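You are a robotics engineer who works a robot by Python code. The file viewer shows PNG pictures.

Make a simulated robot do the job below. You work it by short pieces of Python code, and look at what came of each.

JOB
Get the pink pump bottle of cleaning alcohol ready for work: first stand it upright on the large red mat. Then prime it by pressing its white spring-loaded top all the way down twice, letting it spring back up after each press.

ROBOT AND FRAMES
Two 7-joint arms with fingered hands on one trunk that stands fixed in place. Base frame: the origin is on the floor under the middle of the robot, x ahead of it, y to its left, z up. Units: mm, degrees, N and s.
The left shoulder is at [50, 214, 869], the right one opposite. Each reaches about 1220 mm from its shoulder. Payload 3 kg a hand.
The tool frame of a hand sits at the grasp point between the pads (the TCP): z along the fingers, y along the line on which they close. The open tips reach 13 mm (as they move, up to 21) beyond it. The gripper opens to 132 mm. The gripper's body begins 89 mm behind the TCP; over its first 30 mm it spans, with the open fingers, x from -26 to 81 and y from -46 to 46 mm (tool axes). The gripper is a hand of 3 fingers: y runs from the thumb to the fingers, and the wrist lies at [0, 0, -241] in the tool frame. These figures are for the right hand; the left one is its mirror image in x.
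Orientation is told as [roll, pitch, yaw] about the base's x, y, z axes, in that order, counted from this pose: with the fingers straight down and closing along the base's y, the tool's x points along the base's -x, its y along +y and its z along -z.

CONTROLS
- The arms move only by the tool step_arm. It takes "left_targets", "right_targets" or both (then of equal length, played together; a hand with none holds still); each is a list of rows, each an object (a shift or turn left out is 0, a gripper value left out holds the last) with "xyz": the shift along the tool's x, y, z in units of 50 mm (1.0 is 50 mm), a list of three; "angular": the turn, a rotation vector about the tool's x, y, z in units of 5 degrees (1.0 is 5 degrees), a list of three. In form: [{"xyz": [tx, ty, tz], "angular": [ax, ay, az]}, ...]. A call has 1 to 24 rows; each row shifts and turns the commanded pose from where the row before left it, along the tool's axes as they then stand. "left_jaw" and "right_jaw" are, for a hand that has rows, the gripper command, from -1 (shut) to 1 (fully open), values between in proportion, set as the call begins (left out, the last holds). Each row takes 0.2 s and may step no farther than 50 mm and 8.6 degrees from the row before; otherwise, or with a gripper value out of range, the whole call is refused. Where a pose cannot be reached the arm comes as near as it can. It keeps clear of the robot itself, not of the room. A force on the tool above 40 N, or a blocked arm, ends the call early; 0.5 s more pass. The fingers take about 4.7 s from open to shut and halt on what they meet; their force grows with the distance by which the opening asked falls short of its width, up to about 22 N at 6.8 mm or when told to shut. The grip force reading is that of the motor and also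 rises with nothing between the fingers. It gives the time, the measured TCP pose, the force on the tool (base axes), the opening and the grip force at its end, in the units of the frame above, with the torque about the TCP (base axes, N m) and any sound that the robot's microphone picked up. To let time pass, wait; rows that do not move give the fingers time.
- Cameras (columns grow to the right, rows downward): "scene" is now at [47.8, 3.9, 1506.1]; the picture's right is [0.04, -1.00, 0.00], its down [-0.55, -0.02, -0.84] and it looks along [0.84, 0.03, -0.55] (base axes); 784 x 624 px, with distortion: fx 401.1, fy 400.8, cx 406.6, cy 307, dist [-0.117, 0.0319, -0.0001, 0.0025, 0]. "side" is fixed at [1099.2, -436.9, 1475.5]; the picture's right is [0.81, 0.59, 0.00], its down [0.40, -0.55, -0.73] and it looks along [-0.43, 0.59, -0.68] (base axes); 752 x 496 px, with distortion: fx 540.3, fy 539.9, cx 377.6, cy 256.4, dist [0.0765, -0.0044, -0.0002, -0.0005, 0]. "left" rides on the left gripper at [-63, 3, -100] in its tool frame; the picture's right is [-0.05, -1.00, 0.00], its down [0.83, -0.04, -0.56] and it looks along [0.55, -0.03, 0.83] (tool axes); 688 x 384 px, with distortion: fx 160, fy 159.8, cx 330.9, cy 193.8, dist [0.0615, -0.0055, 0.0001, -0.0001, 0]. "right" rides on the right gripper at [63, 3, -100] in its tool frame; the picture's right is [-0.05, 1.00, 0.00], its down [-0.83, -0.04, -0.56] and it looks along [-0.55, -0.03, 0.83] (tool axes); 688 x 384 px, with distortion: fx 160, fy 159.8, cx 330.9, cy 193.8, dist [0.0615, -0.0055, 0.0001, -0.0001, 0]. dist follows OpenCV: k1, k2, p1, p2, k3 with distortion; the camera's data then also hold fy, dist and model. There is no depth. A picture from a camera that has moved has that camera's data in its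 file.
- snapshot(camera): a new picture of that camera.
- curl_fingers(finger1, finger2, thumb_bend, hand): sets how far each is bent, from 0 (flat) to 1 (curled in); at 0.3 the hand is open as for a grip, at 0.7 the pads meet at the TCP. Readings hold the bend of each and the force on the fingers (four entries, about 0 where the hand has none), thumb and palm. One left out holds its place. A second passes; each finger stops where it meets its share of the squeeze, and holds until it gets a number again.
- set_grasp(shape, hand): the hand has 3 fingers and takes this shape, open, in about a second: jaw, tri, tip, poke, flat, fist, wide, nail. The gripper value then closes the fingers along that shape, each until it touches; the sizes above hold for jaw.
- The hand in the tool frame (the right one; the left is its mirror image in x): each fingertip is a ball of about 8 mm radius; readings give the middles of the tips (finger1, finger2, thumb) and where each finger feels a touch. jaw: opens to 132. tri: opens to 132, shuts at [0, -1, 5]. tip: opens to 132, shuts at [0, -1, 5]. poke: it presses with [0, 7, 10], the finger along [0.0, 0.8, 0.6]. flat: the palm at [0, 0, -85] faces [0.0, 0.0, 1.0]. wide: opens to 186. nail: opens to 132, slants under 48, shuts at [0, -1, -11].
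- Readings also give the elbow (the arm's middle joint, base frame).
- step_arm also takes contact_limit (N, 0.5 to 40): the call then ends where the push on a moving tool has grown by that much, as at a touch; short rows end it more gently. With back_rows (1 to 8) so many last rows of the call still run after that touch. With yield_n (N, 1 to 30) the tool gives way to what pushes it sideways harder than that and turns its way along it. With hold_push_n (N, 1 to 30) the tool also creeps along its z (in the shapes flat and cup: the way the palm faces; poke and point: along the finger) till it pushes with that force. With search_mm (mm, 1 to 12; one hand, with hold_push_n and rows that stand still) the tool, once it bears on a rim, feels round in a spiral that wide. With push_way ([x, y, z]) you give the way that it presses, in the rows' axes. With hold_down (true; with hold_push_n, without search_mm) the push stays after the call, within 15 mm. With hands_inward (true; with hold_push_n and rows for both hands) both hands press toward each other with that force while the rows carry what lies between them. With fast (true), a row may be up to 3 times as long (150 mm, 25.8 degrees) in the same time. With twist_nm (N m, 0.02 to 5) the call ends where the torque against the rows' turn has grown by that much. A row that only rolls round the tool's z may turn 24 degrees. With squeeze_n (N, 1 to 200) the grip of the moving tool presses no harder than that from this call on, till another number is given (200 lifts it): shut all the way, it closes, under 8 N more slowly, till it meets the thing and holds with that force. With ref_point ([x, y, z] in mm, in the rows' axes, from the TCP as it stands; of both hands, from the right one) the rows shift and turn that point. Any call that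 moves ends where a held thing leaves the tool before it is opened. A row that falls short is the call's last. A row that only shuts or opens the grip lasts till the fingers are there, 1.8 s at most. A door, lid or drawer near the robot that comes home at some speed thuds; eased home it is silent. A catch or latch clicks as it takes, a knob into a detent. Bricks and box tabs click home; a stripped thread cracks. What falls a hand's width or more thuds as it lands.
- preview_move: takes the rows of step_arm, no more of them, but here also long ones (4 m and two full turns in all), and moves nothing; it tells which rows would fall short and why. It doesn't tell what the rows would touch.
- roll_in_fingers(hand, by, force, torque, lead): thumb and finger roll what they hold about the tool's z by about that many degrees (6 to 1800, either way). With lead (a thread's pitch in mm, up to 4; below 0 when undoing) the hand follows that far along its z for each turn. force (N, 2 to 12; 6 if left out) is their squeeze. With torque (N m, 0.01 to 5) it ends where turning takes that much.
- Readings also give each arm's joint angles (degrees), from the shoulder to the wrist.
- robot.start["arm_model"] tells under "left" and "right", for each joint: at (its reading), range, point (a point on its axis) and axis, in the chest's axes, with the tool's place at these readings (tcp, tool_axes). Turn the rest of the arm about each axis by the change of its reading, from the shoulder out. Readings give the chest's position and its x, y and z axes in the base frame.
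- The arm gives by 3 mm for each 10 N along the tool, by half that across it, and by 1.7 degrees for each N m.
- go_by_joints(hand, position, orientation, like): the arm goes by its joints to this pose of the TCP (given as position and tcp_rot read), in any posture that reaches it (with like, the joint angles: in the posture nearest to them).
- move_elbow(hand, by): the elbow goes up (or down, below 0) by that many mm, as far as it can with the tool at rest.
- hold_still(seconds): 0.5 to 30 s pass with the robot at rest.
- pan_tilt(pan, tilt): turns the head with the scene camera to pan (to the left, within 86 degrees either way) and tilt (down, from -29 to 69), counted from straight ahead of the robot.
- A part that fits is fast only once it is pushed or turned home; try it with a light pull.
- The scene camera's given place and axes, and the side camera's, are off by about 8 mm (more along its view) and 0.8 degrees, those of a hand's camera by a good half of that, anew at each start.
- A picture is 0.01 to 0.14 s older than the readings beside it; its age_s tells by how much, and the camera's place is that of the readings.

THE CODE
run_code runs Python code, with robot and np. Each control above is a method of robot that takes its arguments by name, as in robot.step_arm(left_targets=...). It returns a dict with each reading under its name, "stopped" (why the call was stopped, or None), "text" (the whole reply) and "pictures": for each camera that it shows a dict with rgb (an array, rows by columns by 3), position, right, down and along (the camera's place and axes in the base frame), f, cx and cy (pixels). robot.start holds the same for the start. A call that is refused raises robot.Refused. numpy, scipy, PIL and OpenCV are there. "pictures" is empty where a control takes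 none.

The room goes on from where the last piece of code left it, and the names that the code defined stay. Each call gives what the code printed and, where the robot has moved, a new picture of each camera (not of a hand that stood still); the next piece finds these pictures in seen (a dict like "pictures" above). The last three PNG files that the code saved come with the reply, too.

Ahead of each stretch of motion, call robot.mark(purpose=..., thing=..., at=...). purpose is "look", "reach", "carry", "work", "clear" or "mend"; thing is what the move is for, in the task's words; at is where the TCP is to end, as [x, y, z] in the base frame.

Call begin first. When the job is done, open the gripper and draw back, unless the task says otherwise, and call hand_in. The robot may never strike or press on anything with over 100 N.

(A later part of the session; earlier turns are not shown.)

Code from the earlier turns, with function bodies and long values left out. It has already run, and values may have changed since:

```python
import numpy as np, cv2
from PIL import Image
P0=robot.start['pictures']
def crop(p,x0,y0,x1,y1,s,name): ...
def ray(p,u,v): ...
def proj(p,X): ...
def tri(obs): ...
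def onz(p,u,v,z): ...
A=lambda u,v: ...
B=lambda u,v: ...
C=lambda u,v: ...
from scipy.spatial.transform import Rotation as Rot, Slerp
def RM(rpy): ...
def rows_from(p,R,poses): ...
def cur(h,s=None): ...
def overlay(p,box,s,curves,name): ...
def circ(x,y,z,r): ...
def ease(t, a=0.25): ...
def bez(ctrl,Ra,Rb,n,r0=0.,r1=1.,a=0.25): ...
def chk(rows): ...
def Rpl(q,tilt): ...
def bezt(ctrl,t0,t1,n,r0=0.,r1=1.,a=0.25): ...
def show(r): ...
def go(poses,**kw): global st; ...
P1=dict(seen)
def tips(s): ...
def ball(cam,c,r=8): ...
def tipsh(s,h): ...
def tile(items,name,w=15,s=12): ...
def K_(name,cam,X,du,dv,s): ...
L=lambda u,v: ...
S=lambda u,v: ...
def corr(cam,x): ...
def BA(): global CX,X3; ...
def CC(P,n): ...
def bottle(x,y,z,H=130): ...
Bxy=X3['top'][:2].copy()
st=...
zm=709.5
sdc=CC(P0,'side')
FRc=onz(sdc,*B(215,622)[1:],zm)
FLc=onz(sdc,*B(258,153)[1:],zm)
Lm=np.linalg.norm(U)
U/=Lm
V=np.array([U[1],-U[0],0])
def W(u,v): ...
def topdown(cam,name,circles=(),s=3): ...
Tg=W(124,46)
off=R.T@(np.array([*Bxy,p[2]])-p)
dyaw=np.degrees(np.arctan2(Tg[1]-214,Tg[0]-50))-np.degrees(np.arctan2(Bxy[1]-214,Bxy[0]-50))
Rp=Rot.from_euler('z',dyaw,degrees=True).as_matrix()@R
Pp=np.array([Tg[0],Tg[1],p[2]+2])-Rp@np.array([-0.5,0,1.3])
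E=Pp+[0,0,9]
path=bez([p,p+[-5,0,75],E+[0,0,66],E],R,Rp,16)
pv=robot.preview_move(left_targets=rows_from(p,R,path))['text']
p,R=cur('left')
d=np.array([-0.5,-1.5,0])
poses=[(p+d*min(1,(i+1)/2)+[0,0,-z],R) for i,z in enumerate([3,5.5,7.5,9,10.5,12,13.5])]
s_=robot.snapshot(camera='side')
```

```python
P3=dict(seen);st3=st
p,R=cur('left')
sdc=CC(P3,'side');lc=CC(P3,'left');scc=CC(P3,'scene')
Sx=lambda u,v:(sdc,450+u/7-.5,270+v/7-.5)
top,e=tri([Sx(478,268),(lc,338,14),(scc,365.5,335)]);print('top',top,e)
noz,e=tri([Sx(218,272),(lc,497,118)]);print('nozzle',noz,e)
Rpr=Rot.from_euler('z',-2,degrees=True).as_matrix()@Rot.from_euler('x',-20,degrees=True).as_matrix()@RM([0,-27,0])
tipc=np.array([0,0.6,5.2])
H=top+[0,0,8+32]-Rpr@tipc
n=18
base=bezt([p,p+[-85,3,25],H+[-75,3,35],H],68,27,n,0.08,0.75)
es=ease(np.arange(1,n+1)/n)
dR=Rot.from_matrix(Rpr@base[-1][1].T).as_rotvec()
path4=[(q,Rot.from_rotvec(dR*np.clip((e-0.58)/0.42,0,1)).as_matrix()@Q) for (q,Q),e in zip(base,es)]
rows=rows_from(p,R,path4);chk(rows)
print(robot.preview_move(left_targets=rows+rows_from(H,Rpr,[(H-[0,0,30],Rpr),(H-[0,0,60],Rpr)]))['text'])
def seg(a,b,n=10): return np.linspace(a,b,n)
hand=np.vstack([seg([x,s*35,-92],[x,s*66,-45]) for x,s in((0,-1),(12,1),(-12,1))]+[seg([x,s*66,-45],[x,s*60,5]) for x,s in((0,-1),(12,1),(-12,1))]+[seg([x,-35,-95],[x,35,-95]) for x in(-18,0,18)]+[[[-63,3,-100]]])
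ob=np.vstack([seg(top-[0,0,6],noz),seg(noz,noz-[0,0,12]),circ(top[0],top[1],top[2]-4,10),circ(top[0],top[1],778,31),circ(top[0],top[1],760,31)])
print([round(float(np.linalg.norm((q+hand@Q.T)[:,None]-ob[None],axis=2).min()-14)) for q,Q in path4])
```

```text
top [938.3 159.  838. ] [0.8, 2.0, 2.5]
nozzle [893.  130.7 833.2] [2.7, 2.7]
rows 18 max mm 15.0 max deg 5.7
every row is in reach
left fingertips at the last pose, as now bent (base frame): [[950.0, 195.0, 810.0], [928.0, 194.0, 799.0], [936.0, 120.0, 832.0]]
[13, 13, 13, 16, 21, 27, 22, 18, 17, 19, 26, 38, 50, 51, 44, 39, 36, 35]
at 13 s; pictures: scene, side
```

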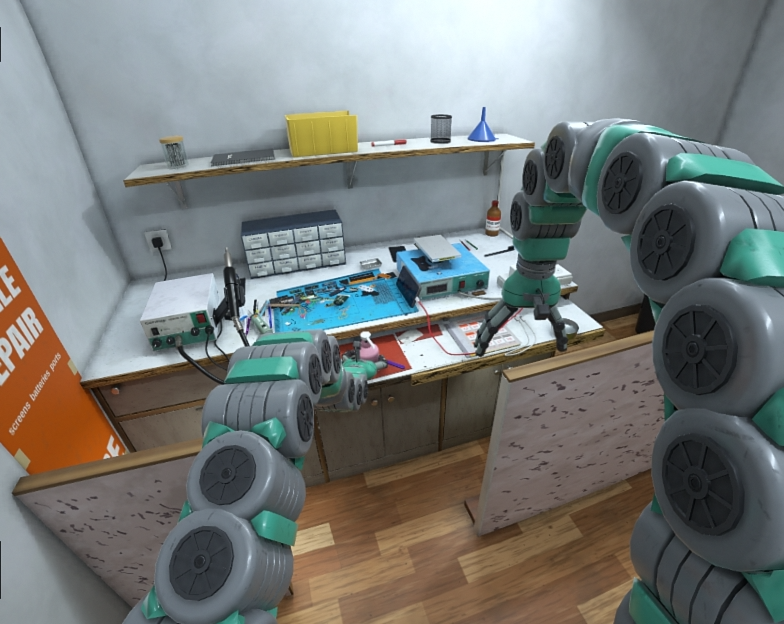

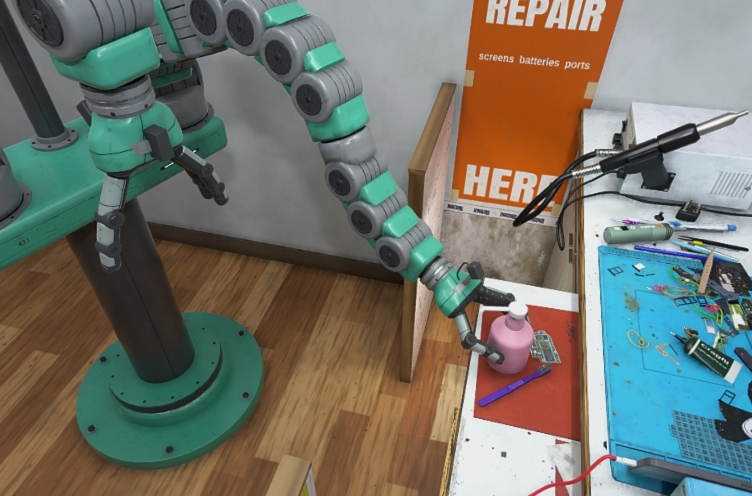

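```python
robot.mark(purpose='clear',thing='pink pump bottle',at=p.round().tolist())
st=robot.step_arm(left_targets=[{}],left_jaw=0.6,squeeze_n=200);show(st)
if st['left_width']>95:
    robot.mark(purpose='reach',thing='white spring-loaded top',at=H.round().tolist())
    go(path4);print(H)
    if st['stopped'] is None and np.linalg.norm(cur('left')[0]-H)<6:
        st=robot.set_grasp(shape='poke',hand='left');show(st)
```

```text
stopped None t 15.1
   left_position [938.7, 161.8, 755.3]
   left_tcp_rot [0.1, -68.0, -3.5]
   left_contact_force [0.3, -0.1, -0.3]
   left_mean force [0.09, -0.1, 0.37]
   left_wrist_torque [-0.03, 0.02, -0.01]
   left_width 106.0
   left_grasp_force 0.0
   left_shape jaw
   left_bend [0.38, 0.38, 0.38]
   left_finger forces [0.1, 0.1, 0.0, 0.1, 0.1, 0.1]
   left_fingertips [[-11.9, 60.1, 5.9], [11.7, 60.8, 6.4], [0.3, -61.7, 3.8]]
   left_joint angles [-10.6, 23.0, 7.4, 21.3, -6.2, -14.1, 87.1]
   left_elbow [545.0, 192.0, 1075.6]
rows 18 max mm 15.0 max deg 5.7
stopped None t 19.2
   left_position [937.9, 159.9, 880.9]
   left_tcp_rot [-22.2, -25.4, 7.8]
   left_contact_force [-0.6, -0.6, -0.1]
   left_wrist_torque [0.02, -0.02, 0.01]
   left_width 106.3
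   left_grasp_force 0.1
   left_shape jaw
   left_bend [0.38, 0.38, 0.38]
   left_finger forces [0.1, 0.1, 0.0, 0.2, 0.0, 0.0]
   left_fingertips [[-11.9, 60.1, 5.9], [11.7, 60.8, 6.4], [0.3, -61.7, 3.8]]
   left_joint angles [0.3, 22.7, 2.5, 7.5, 22.9, 19.2, 79.2]
   left_elbow [566.6, 247.0, 1188.9]
[935.97631444 160.1026109  882.55902782]
stopped None t 20.8
   left_position [937.8, 160.1, 880.8]
   left_tcp_rot [-22.1, -25.4, 7.8]
   left_contact_force [-0.1, -0.2, 0.2]
   left_wrist_torque [0.0, -0.01, -0.02]
   left_width 0.0
   left_grasp_force 0.0
   left_shape poke
   left_bend [0.73, 0.73, 1.0]
   left_finger forces [0.1, 0.0, 0.0, 0.1, 0.0, 0.0]
   left_fingertips [[-12.1, 16.2, -17.9], [12.2, 15.5, -17.6], [-0.4, 26.5, -15.0]]
   left_joint angles [0.3, 22.7, 2.5, 7.5, 22.9, 19.2, 79.2]
   left_elbow [566.8, 247.2, 1188.4]
at 21 s; pictures: scene, left, side
```

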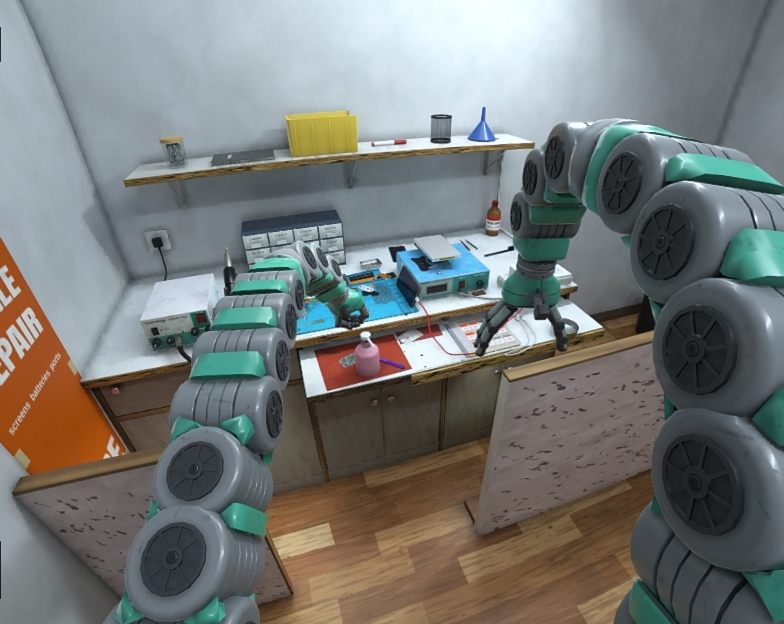

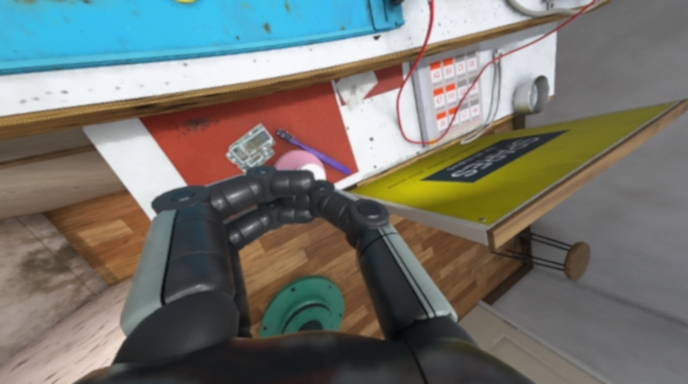

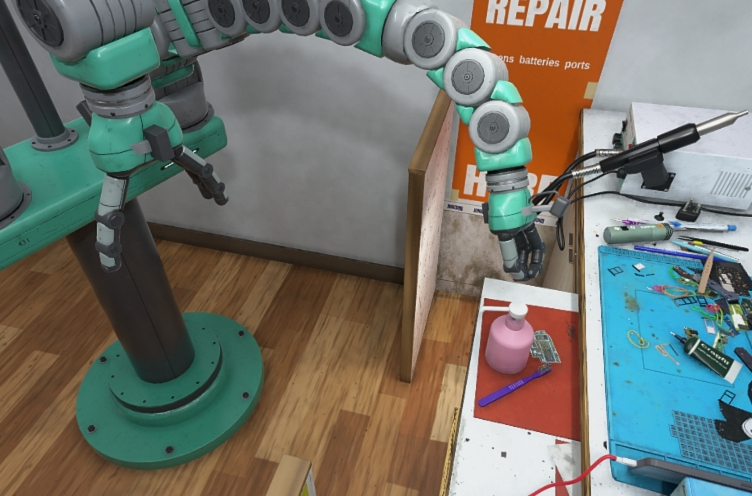

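```python
s_=robot.snapshot(camera='left');print(s_['text'])
crop(s_['pictures']['left'],120,100,460,340,4,'a.png')
s2=robot.snapshot(camera='side');crop(s2['pictures']['side'],460,200,580,390,6,'b.png')
s3=robot.snapshot(camera='scene');crop(s3['pictures']['scene'],315,280,415,390,10,'c.png')
```

```text
taken
at 21 s; pictures: a.png, b.png, c.png
```

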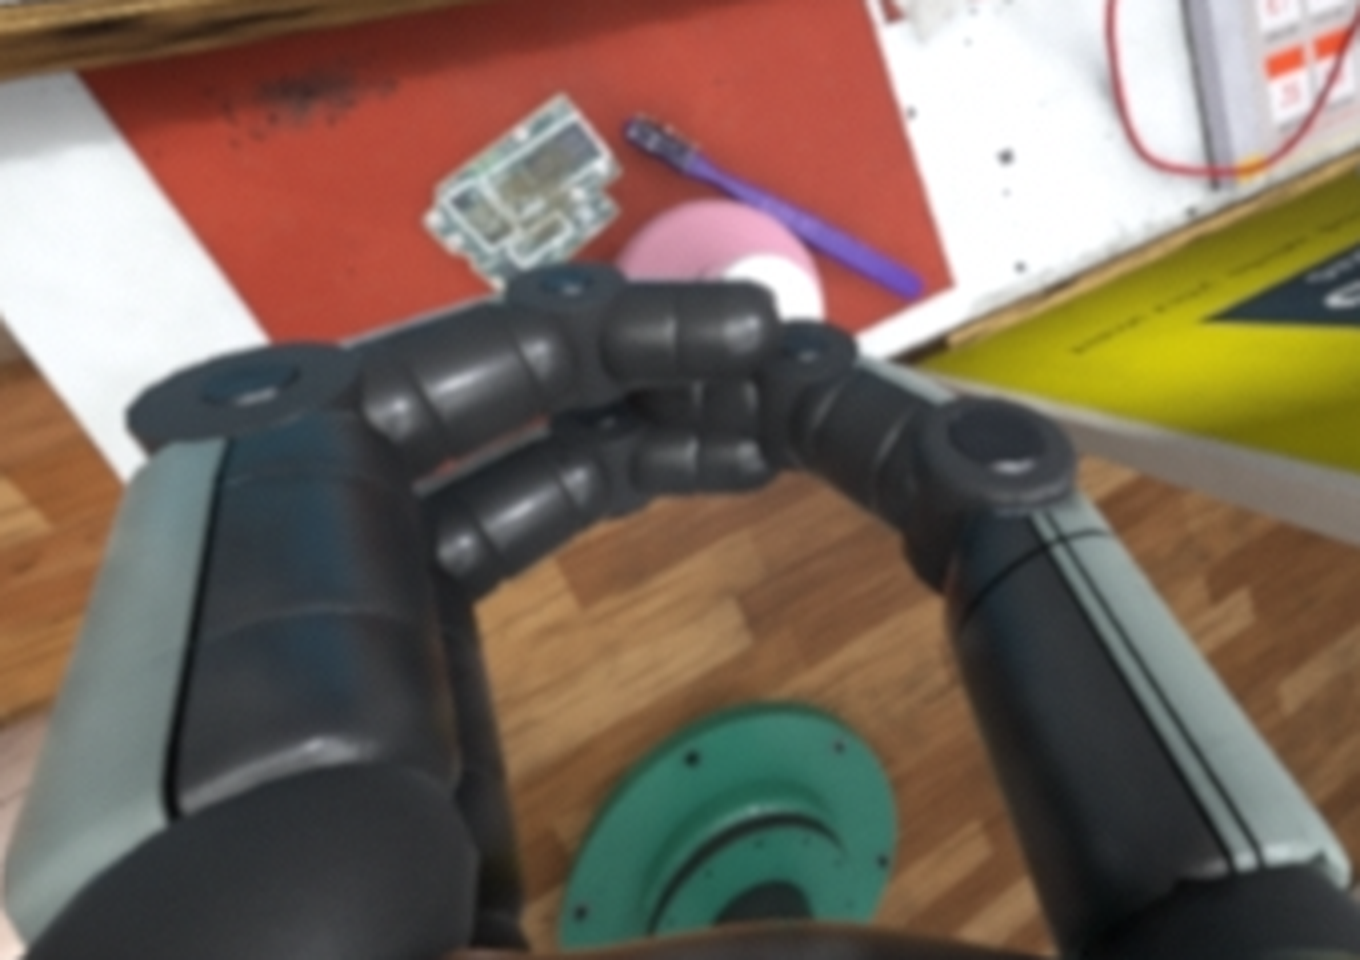

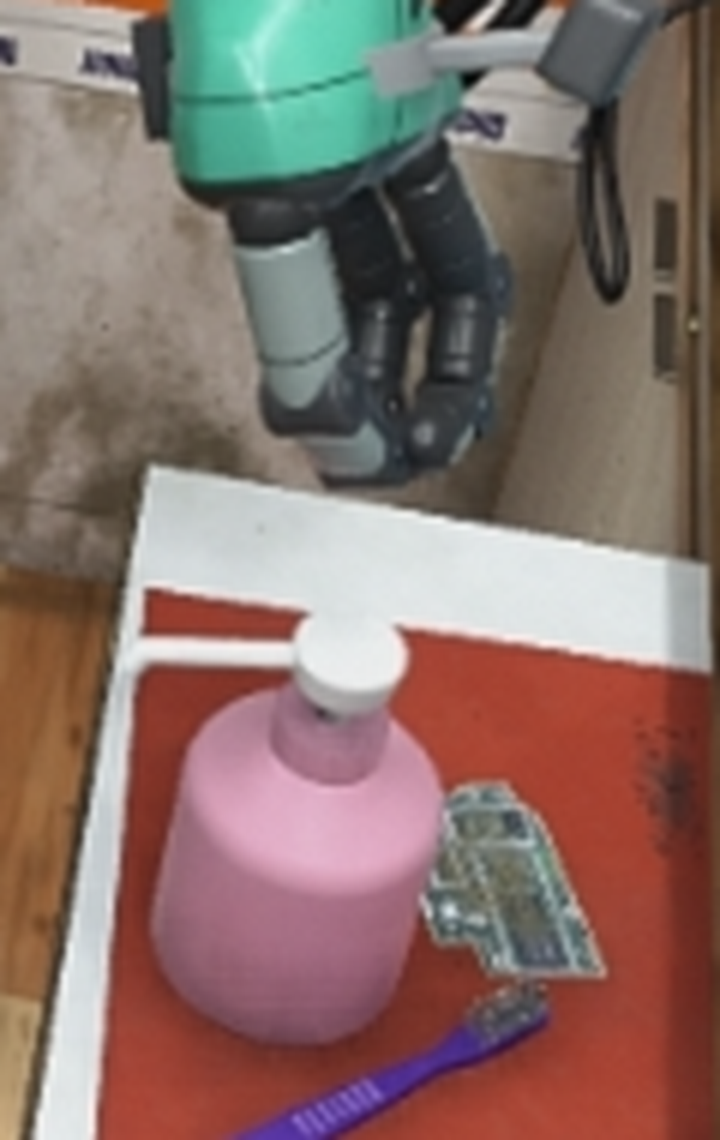

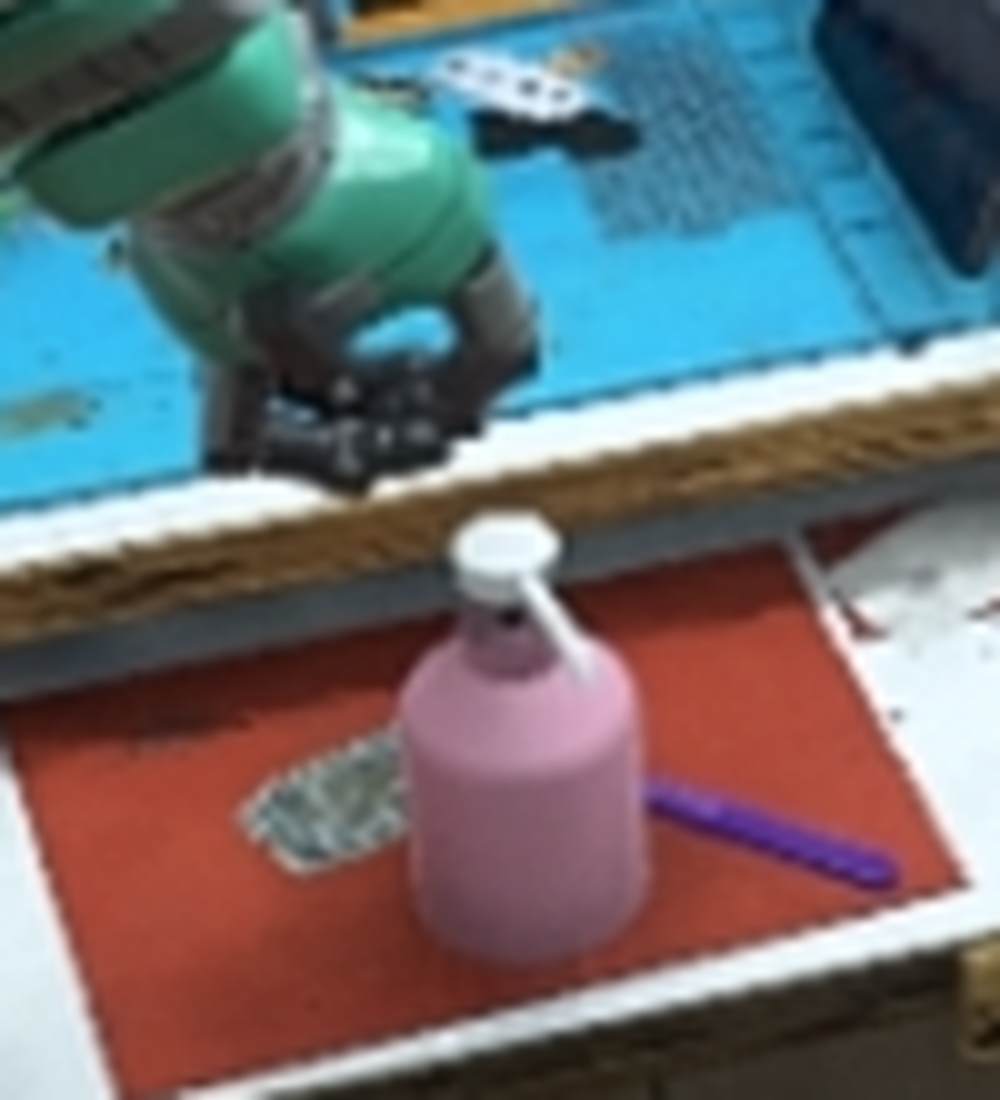

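```python
print(st['text'])
st=robot.hold_still(seconds=0.5);show(st)
```

```text
time: 20.8
left_position: [937.8, 160.1, 880.8]
left_tcp_rot: [-22.1, -25.4, 7.8]
left_contact_force: [-0.1, -0.2, 0.2]
left_wrist_torque: [0.0, -0.01, -0.02]
left_width: 0.0
left_grasp_force: 0.0
left_shape: poke
left_bend: [0.73, 0.73, 1.0]
left_finger forces: [0.1, 0.0, 0.0, 0.1, 0.0, 0.0]
left_fingertips: [[-12.1, 16.2, -17.9], [12.2, 15.5, -17.6], [-0.4, 26.5, -15.0]]
left_joint angles: [0.3, 22.7, 2.5, 7.5, 22.9, 19.2, 79.2]
left_elbow: [566.8, 247.2, 1188.4]
right_position: [605.2, -174.0, 1071.2]
right_tcp_rot: [0.0, 0.0, 2.3]
right_contact_force: [0.4, -0.3, -0.2]
right_wrist_torque: [-0.02, 0.03, -0.01]
right_width: 131.7
right_grasp_force: 0.0
right_shape: jaw
right_bend: [0.3, 0.3, 0.3]
right_finger forces: [0.0, 0.0, 0.0, 0.1, 0.1, 0.0]
right_fingertips: [[12.1, 74.4, 4.8], [-12.1, 74.3, 4.7], [-0.4, -74.9, 3.9]]
right_joint angles: [-9.5, 8.1, 3.9, 16.9, -7.1, 29.3, -85.8]
right_elbow: [366.9, -200.9, 1423.8]
chest position: [-0.1, -0.2, 952.9]
chest axes: [[1.0, 0.0, 0.0], [0.0, 1.0, 0.0], [0.0, 0.0, 1.0]]
head pan, tilt: [2.3, 33.1]
stopped None t 21.3
   left_position [937.8, 160.1, 880.8]
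   left_tcp_rot [-22.1, -25.4, 7.8]
   left_contact_force [0.1, 0.2, -0.5]
   left_mean force [0.17, 0.14, -0.18]
   left_wrist_torque [0.0, -0.04, -0.02]
   left_width 0.0
   left_grasp_force 0.1
   left_shape poke
   left_bend [0.73, 0.73, 1.0]
   left_finger forces [0.0, 0.1, 0.0, 0.0, 0.0, 0.0]
   left_fingertips [[-11.8, 15.8, -21.5], [11.5, 15.8, -21.3], [0.6, 25.7, -17.6]]
   left_joint angles [0.3, 22.7, 2.5, 7.5, 22.9, 19.2, 79.2]
   left_elbow [568.5, 243.1, 1184.7]
at 21 s; pictures: scene, side
```

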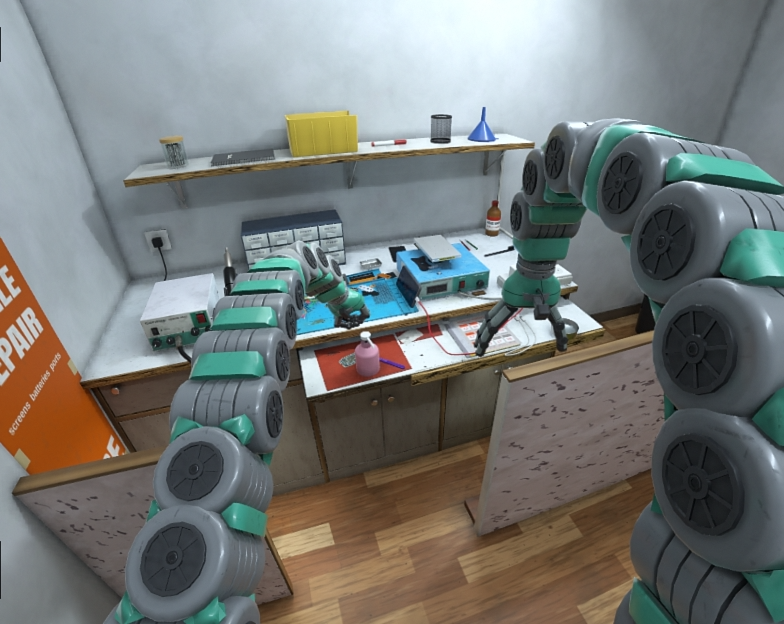

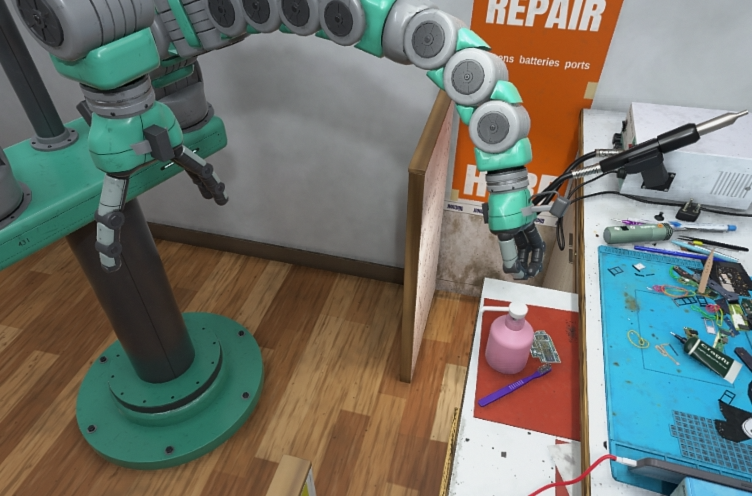

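```python
st=robot.hold_still(seconds=1.0);show(st)
s_=robot.snapshot(camera='left')
crop(s_['pictures']['left'],120,100,460,340,3,'a.png')
```

```text
stopped None t 22.3
   left_position [937.8, 160.1, 880.8]
   left_tcp_rot [-22.1, -25.4, 7.8]
   left_contact_force [-0.1, 0.6, 0.8]
   left_mean force [0.01, 0.19, 0.1]
   left_wrist_torque [0.0, -0.02, 0.0]
   left_width 0.0
   left_grasp_force 0.0
   left_shape poke
   left_bend [0.73, 0.73, 1.0]
   left_finger forces [0.0, 0.0, 0.1, 0.0, 0.0, 0.0]
   left_fingertips [[-12.3, 16.9, -21.1], [11.7, 16.4, -21.3], [0.2, 26.2, -19.1]]
   left_joint angles [0.3, 22.7, 2.5, 7.5, 22.9, 19.2, 79.2]
   left_elbow [568.5, 243.1, 1184.7]
at 22 s; pictures: scene, side, a.png
```

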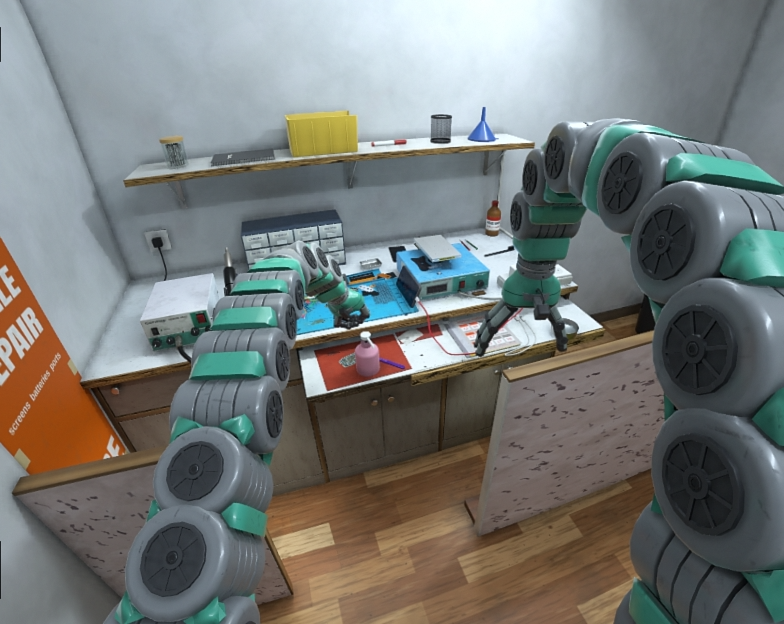

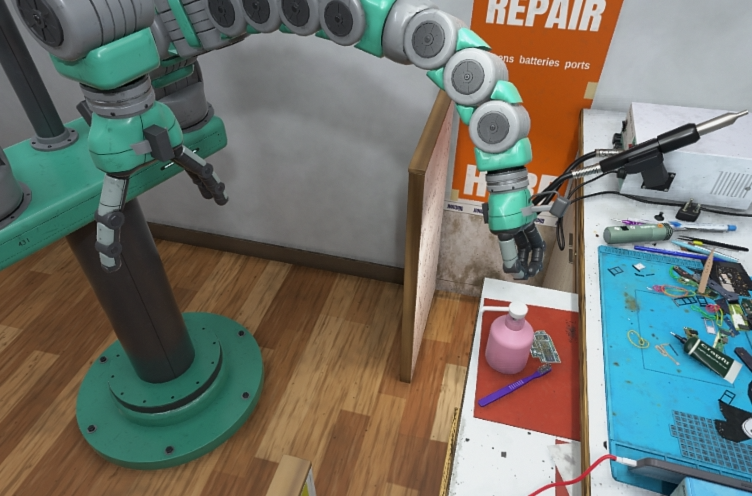

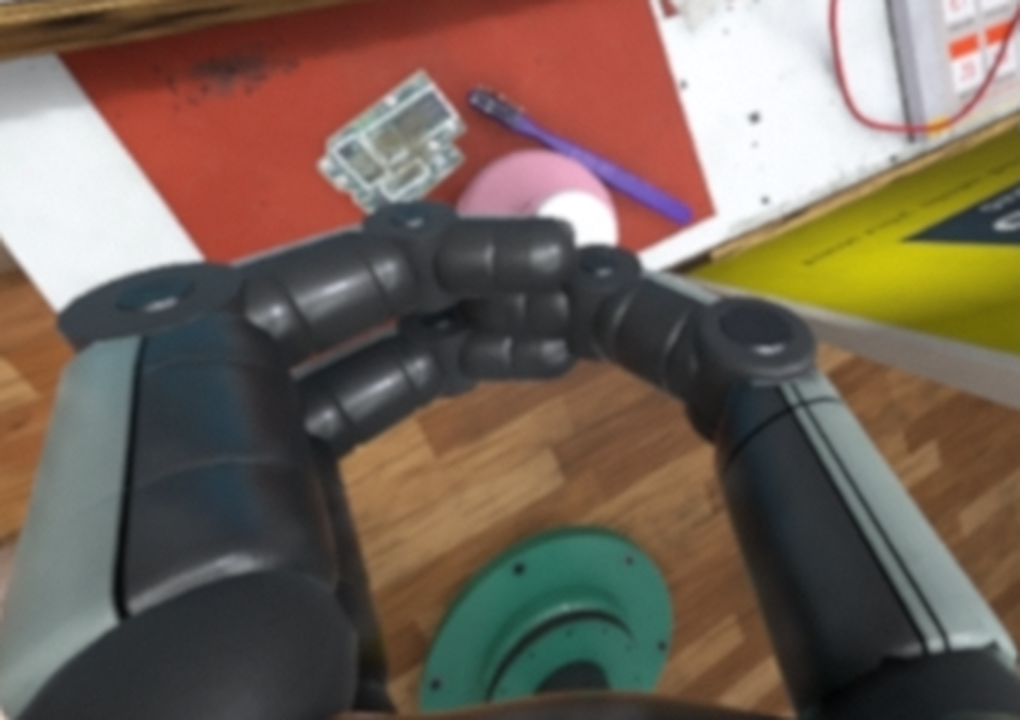

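```python
st=robot.curl_fingers(thumb_bend=0.7,hand='left');show(st)
st=robot.hold_still(seconds=0.5);show(st)
P4={c:robot.snapshot(camera=c)['pictures'][c] for c in('left','side','scene')};st4=st
T=tips(st);print(T)
for c,box,s,n in(('left',(200,110,420,260),6,'a.png'),('side',(460,230,580,390),7,'b.png'),('scene',(315,290,415,390),10,'c.png')):
    cam=CC(P4,c);overlay(cam,box,s,bottle(top[0],top[1],709.5,128.5)+[ball(cam,t) for t in T],n)
```

```text
stopped None t 23.6
   left_position [937.8, 160.1, 880.8]
   left_tcp_rot [-22.1, -25.4, 7.8]
   left_contact_force [0.4, 0.3, -0.4]
   left_mean force [0.08, 0.07, -0.05]
   left_wrist_torque [-0.01, -0.01, 0.01]
   left_width 0.0
   left_grasp_force 0.1
   left_shape fingers
   left_bend [0.74, 0.75, 0.99]
   left_finger forces [0.1, 0.0, 0.0, 0.0, 0.0, 0.0]
   left_fingertips [[-12.6, 14.9, -24.6], [11.9, 14.0, -23.6], [0.0, 22.7, -22.6]]
   left_joint angles [0.3, 22.7, 2.5, 7.5, 22.9, 19.2, 79.2]
   left_elbow [566.5, 244.5, 1188.2]
stopped None t 24.1
   left_position [937.8, 160.1, 880.8]
   left_tcp_rot [-22.1, -25.4, 7.8]
   left_contact_force [-0.2, 0.2, -0.2]
   left_mean force [-0.36, 0.3, -0.36]
   left_wrist_torque [-0.01, 0.03, 0.01]
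   left_width 0.0
   left_grasp_force 0.1
   left_shape fingers
   left_bend [0.75, 0.75, 0.99]
   left_finger forces [0.0, 0.0, 0.0, 0.1, 0.1, 0.0]
   left_fingertips [[-12.6, 14.5, -23.2], [11.9, 14.0, -23.6], [0.0, 22.7, -22.6]]
   left_joint angles [0.3, 22.7, 2.5, 7.5, 22.9, 19.2, 79.2]
   left_elbow [566.5, 244.5, 1188.2]
[array([939.25228907, 182.66897808, 900.69427267]), array([917.13035009, 179.32295391, 890.69007663]), array([928.52238919, 188.63980685, 892.00068581])]
at 24 s; pictures: scene, side, a.png, b.png, c.png
```

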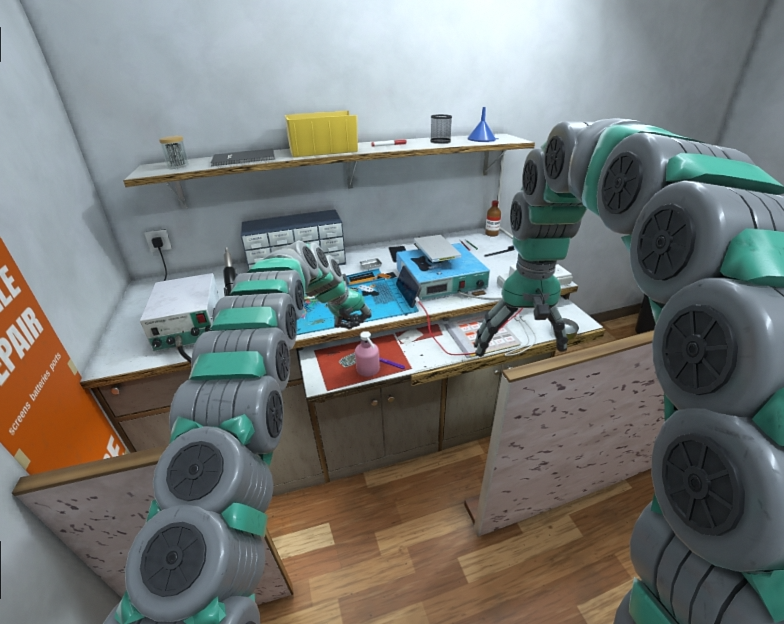

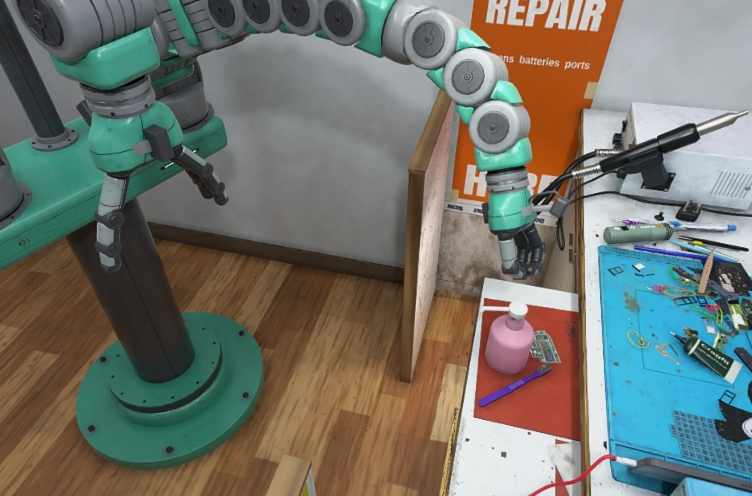

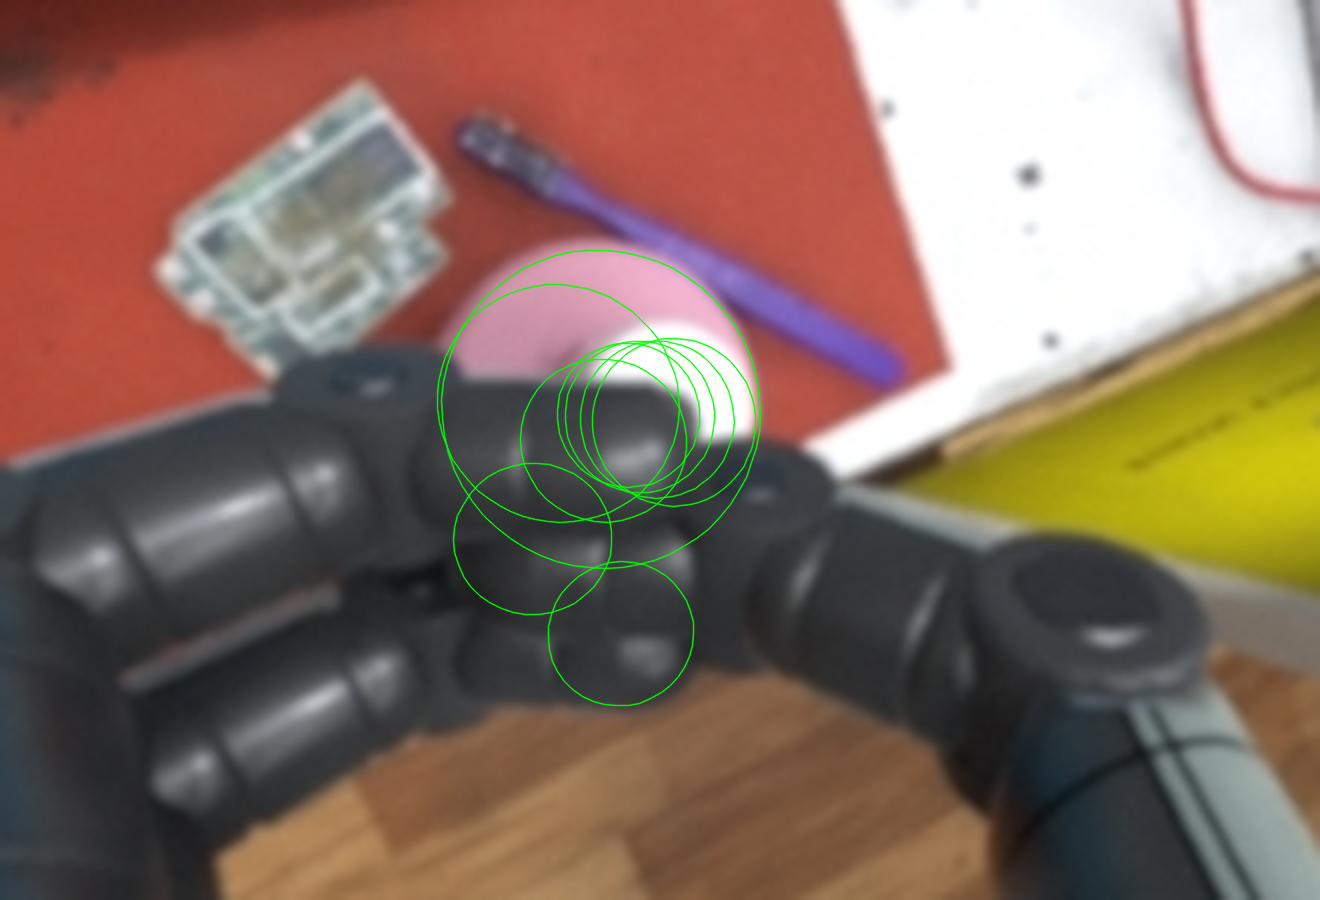

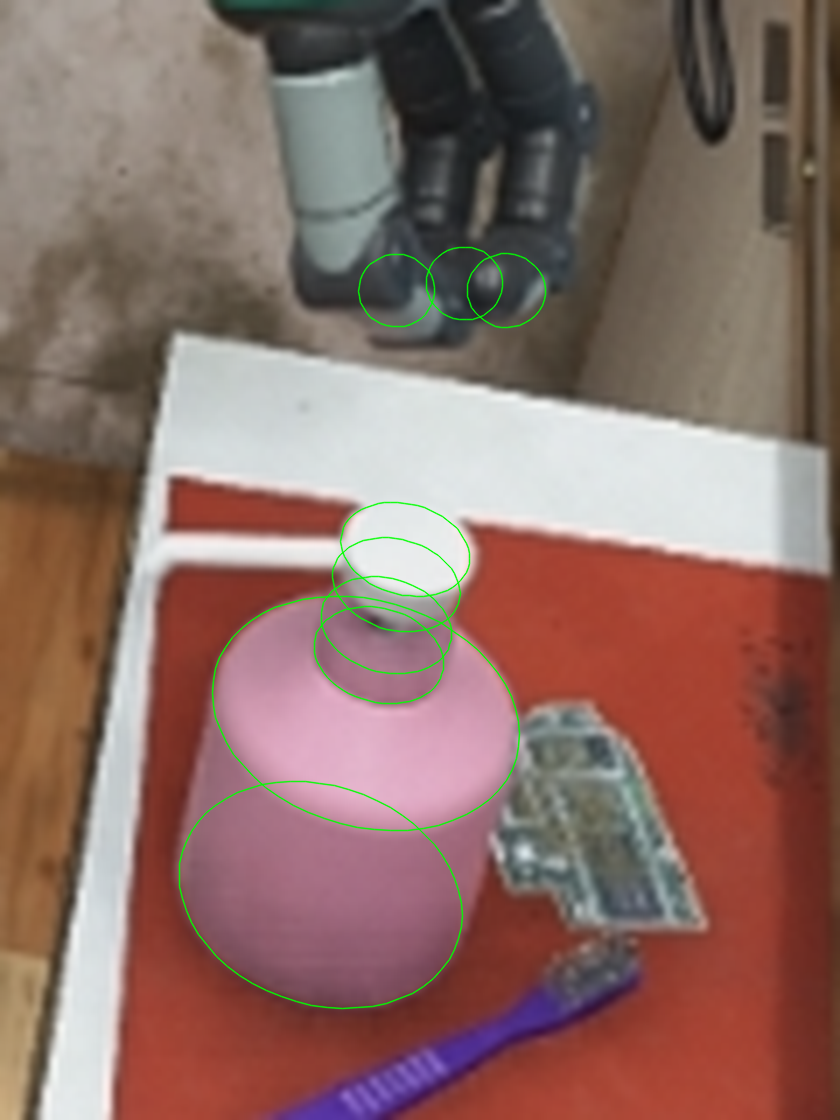

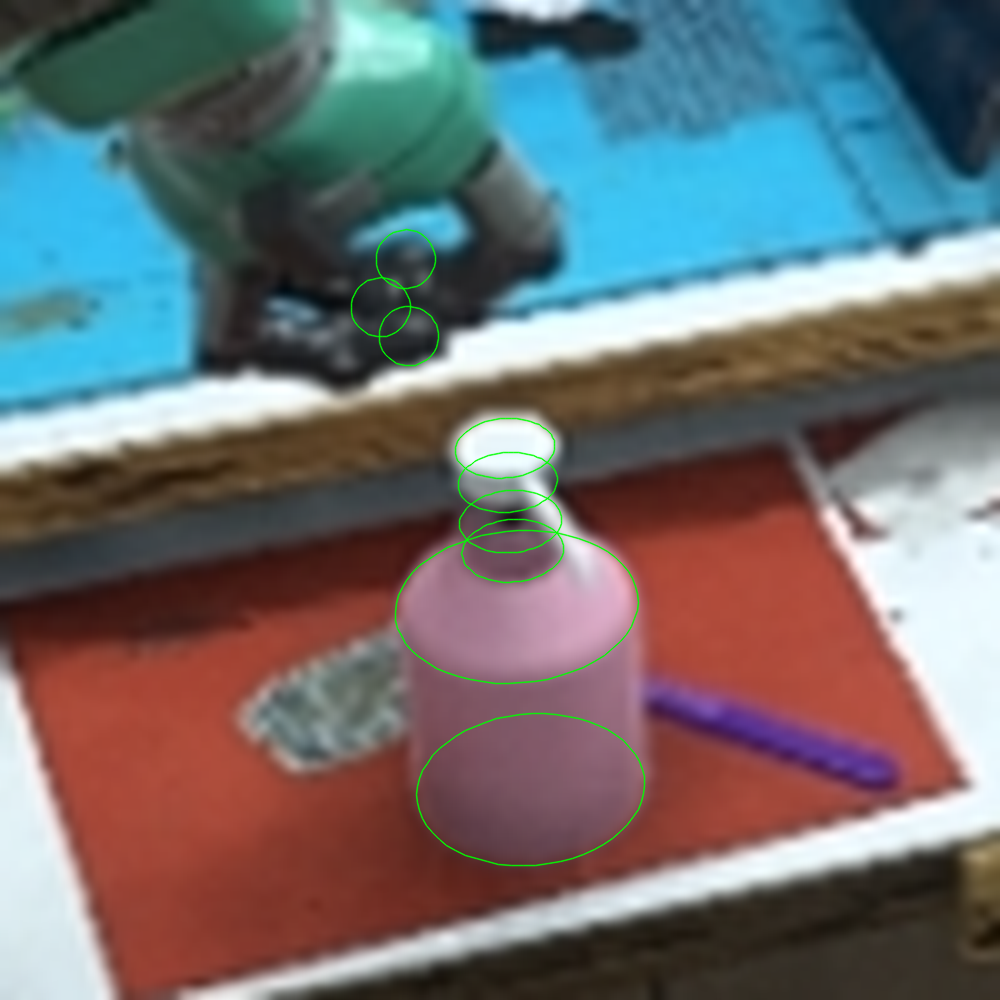

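```python
robot.mark(purpose='mend',thing='white spring-loaded top',at=cur('left')[0].round().tolist())
st=robot.curl_fingers(finger1=0.42,finger2=0.42,thumb_bend=0.7,hand='left');show(st)
st=robot.hold_still(seconds=0.5);show(st)
P4={c:robot.snapshot(camera=c)['pictures'][c] for c in('left','side','scene')};st4=st
T=tips(st);print(T)
for c,box,s,n in(('left',(200,110,460,290),5,'a.png'),('side',(460,230,580,390),7,'b.png'),('scene',(315,290,415,390),10,'c.png')):
    cam=CC(P4,c);overlay(cam,box,s,[circ(*top,14)]+[ball(cam,t) for t in T],n)
```

```text
stopped None t 25.4
   left_position [937.8, 160.1, 880.8]
   left_tcp_rot [-22.1, -25.4, 7.8]
   left_contact_force [-0.4, -1.1, 0.8]
   left_mean force [0.08, 0.32, 0.37]
   left_wrist_torque [0.03, 0.04, -0.01]
   left_width 0.0
   left_grasp_force 0.0
   left_shape fingers
   left_bend [0.74, 0.72, 0.91]
   left_finger forces [0.0, 0.0, 0.0, 0.0, 0.1, 0.0]
   left_fingertips [[-11.2, 12.4, -16.0], [11.9, 14.7, -15.2], [0.1, 15.5, -14.0]]
   left_joint angles [0.3, 22.7, 2.5, 7.5, 22.9, 19.2, 79.2]
   left_elbow [567.2, 242.7, 1187.6]
stopped None t 25.9
   left_position [937.8, 160.1, 880.8]
   left_tcp_rot [-22.1, -25.4, 7.8]
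   left_contact_force [-0.5, 0.2, 0.7]
   left_mean force [-0.32, 0.0, 0.16]
   left_wrist_torque [0.0, -0.01, 0.03]
   left_width 0.0
   left_grasp_force 0.1
   left_shape fingers
   left_bend [0.73, 0.72, 0.91]
   left_finger forces [0.1, 0.0, 0.0, 0.1, 0.0, 0.0]
   left_fingertips [[-12.0, 12.9, -14.8], [12.3, 15.3, -13.7], [0.1, 15.5, -14.0]]
   left_joint angles [0.3, 22.7, 2.5, 7.5, 22.9, 19.2, 79.2]
   left_elbow [567.2, 242.7, 1187.6]
[array([942.39702784, 178.41366767, 893.95016773]), array([921.22029039, 177.33953864, 881.7907254 ]), array([932.0124025 , 179.11883162, 887.2068525 ])]
at 26 s; pictures: scene, side, a.png, b.png, c.png
```

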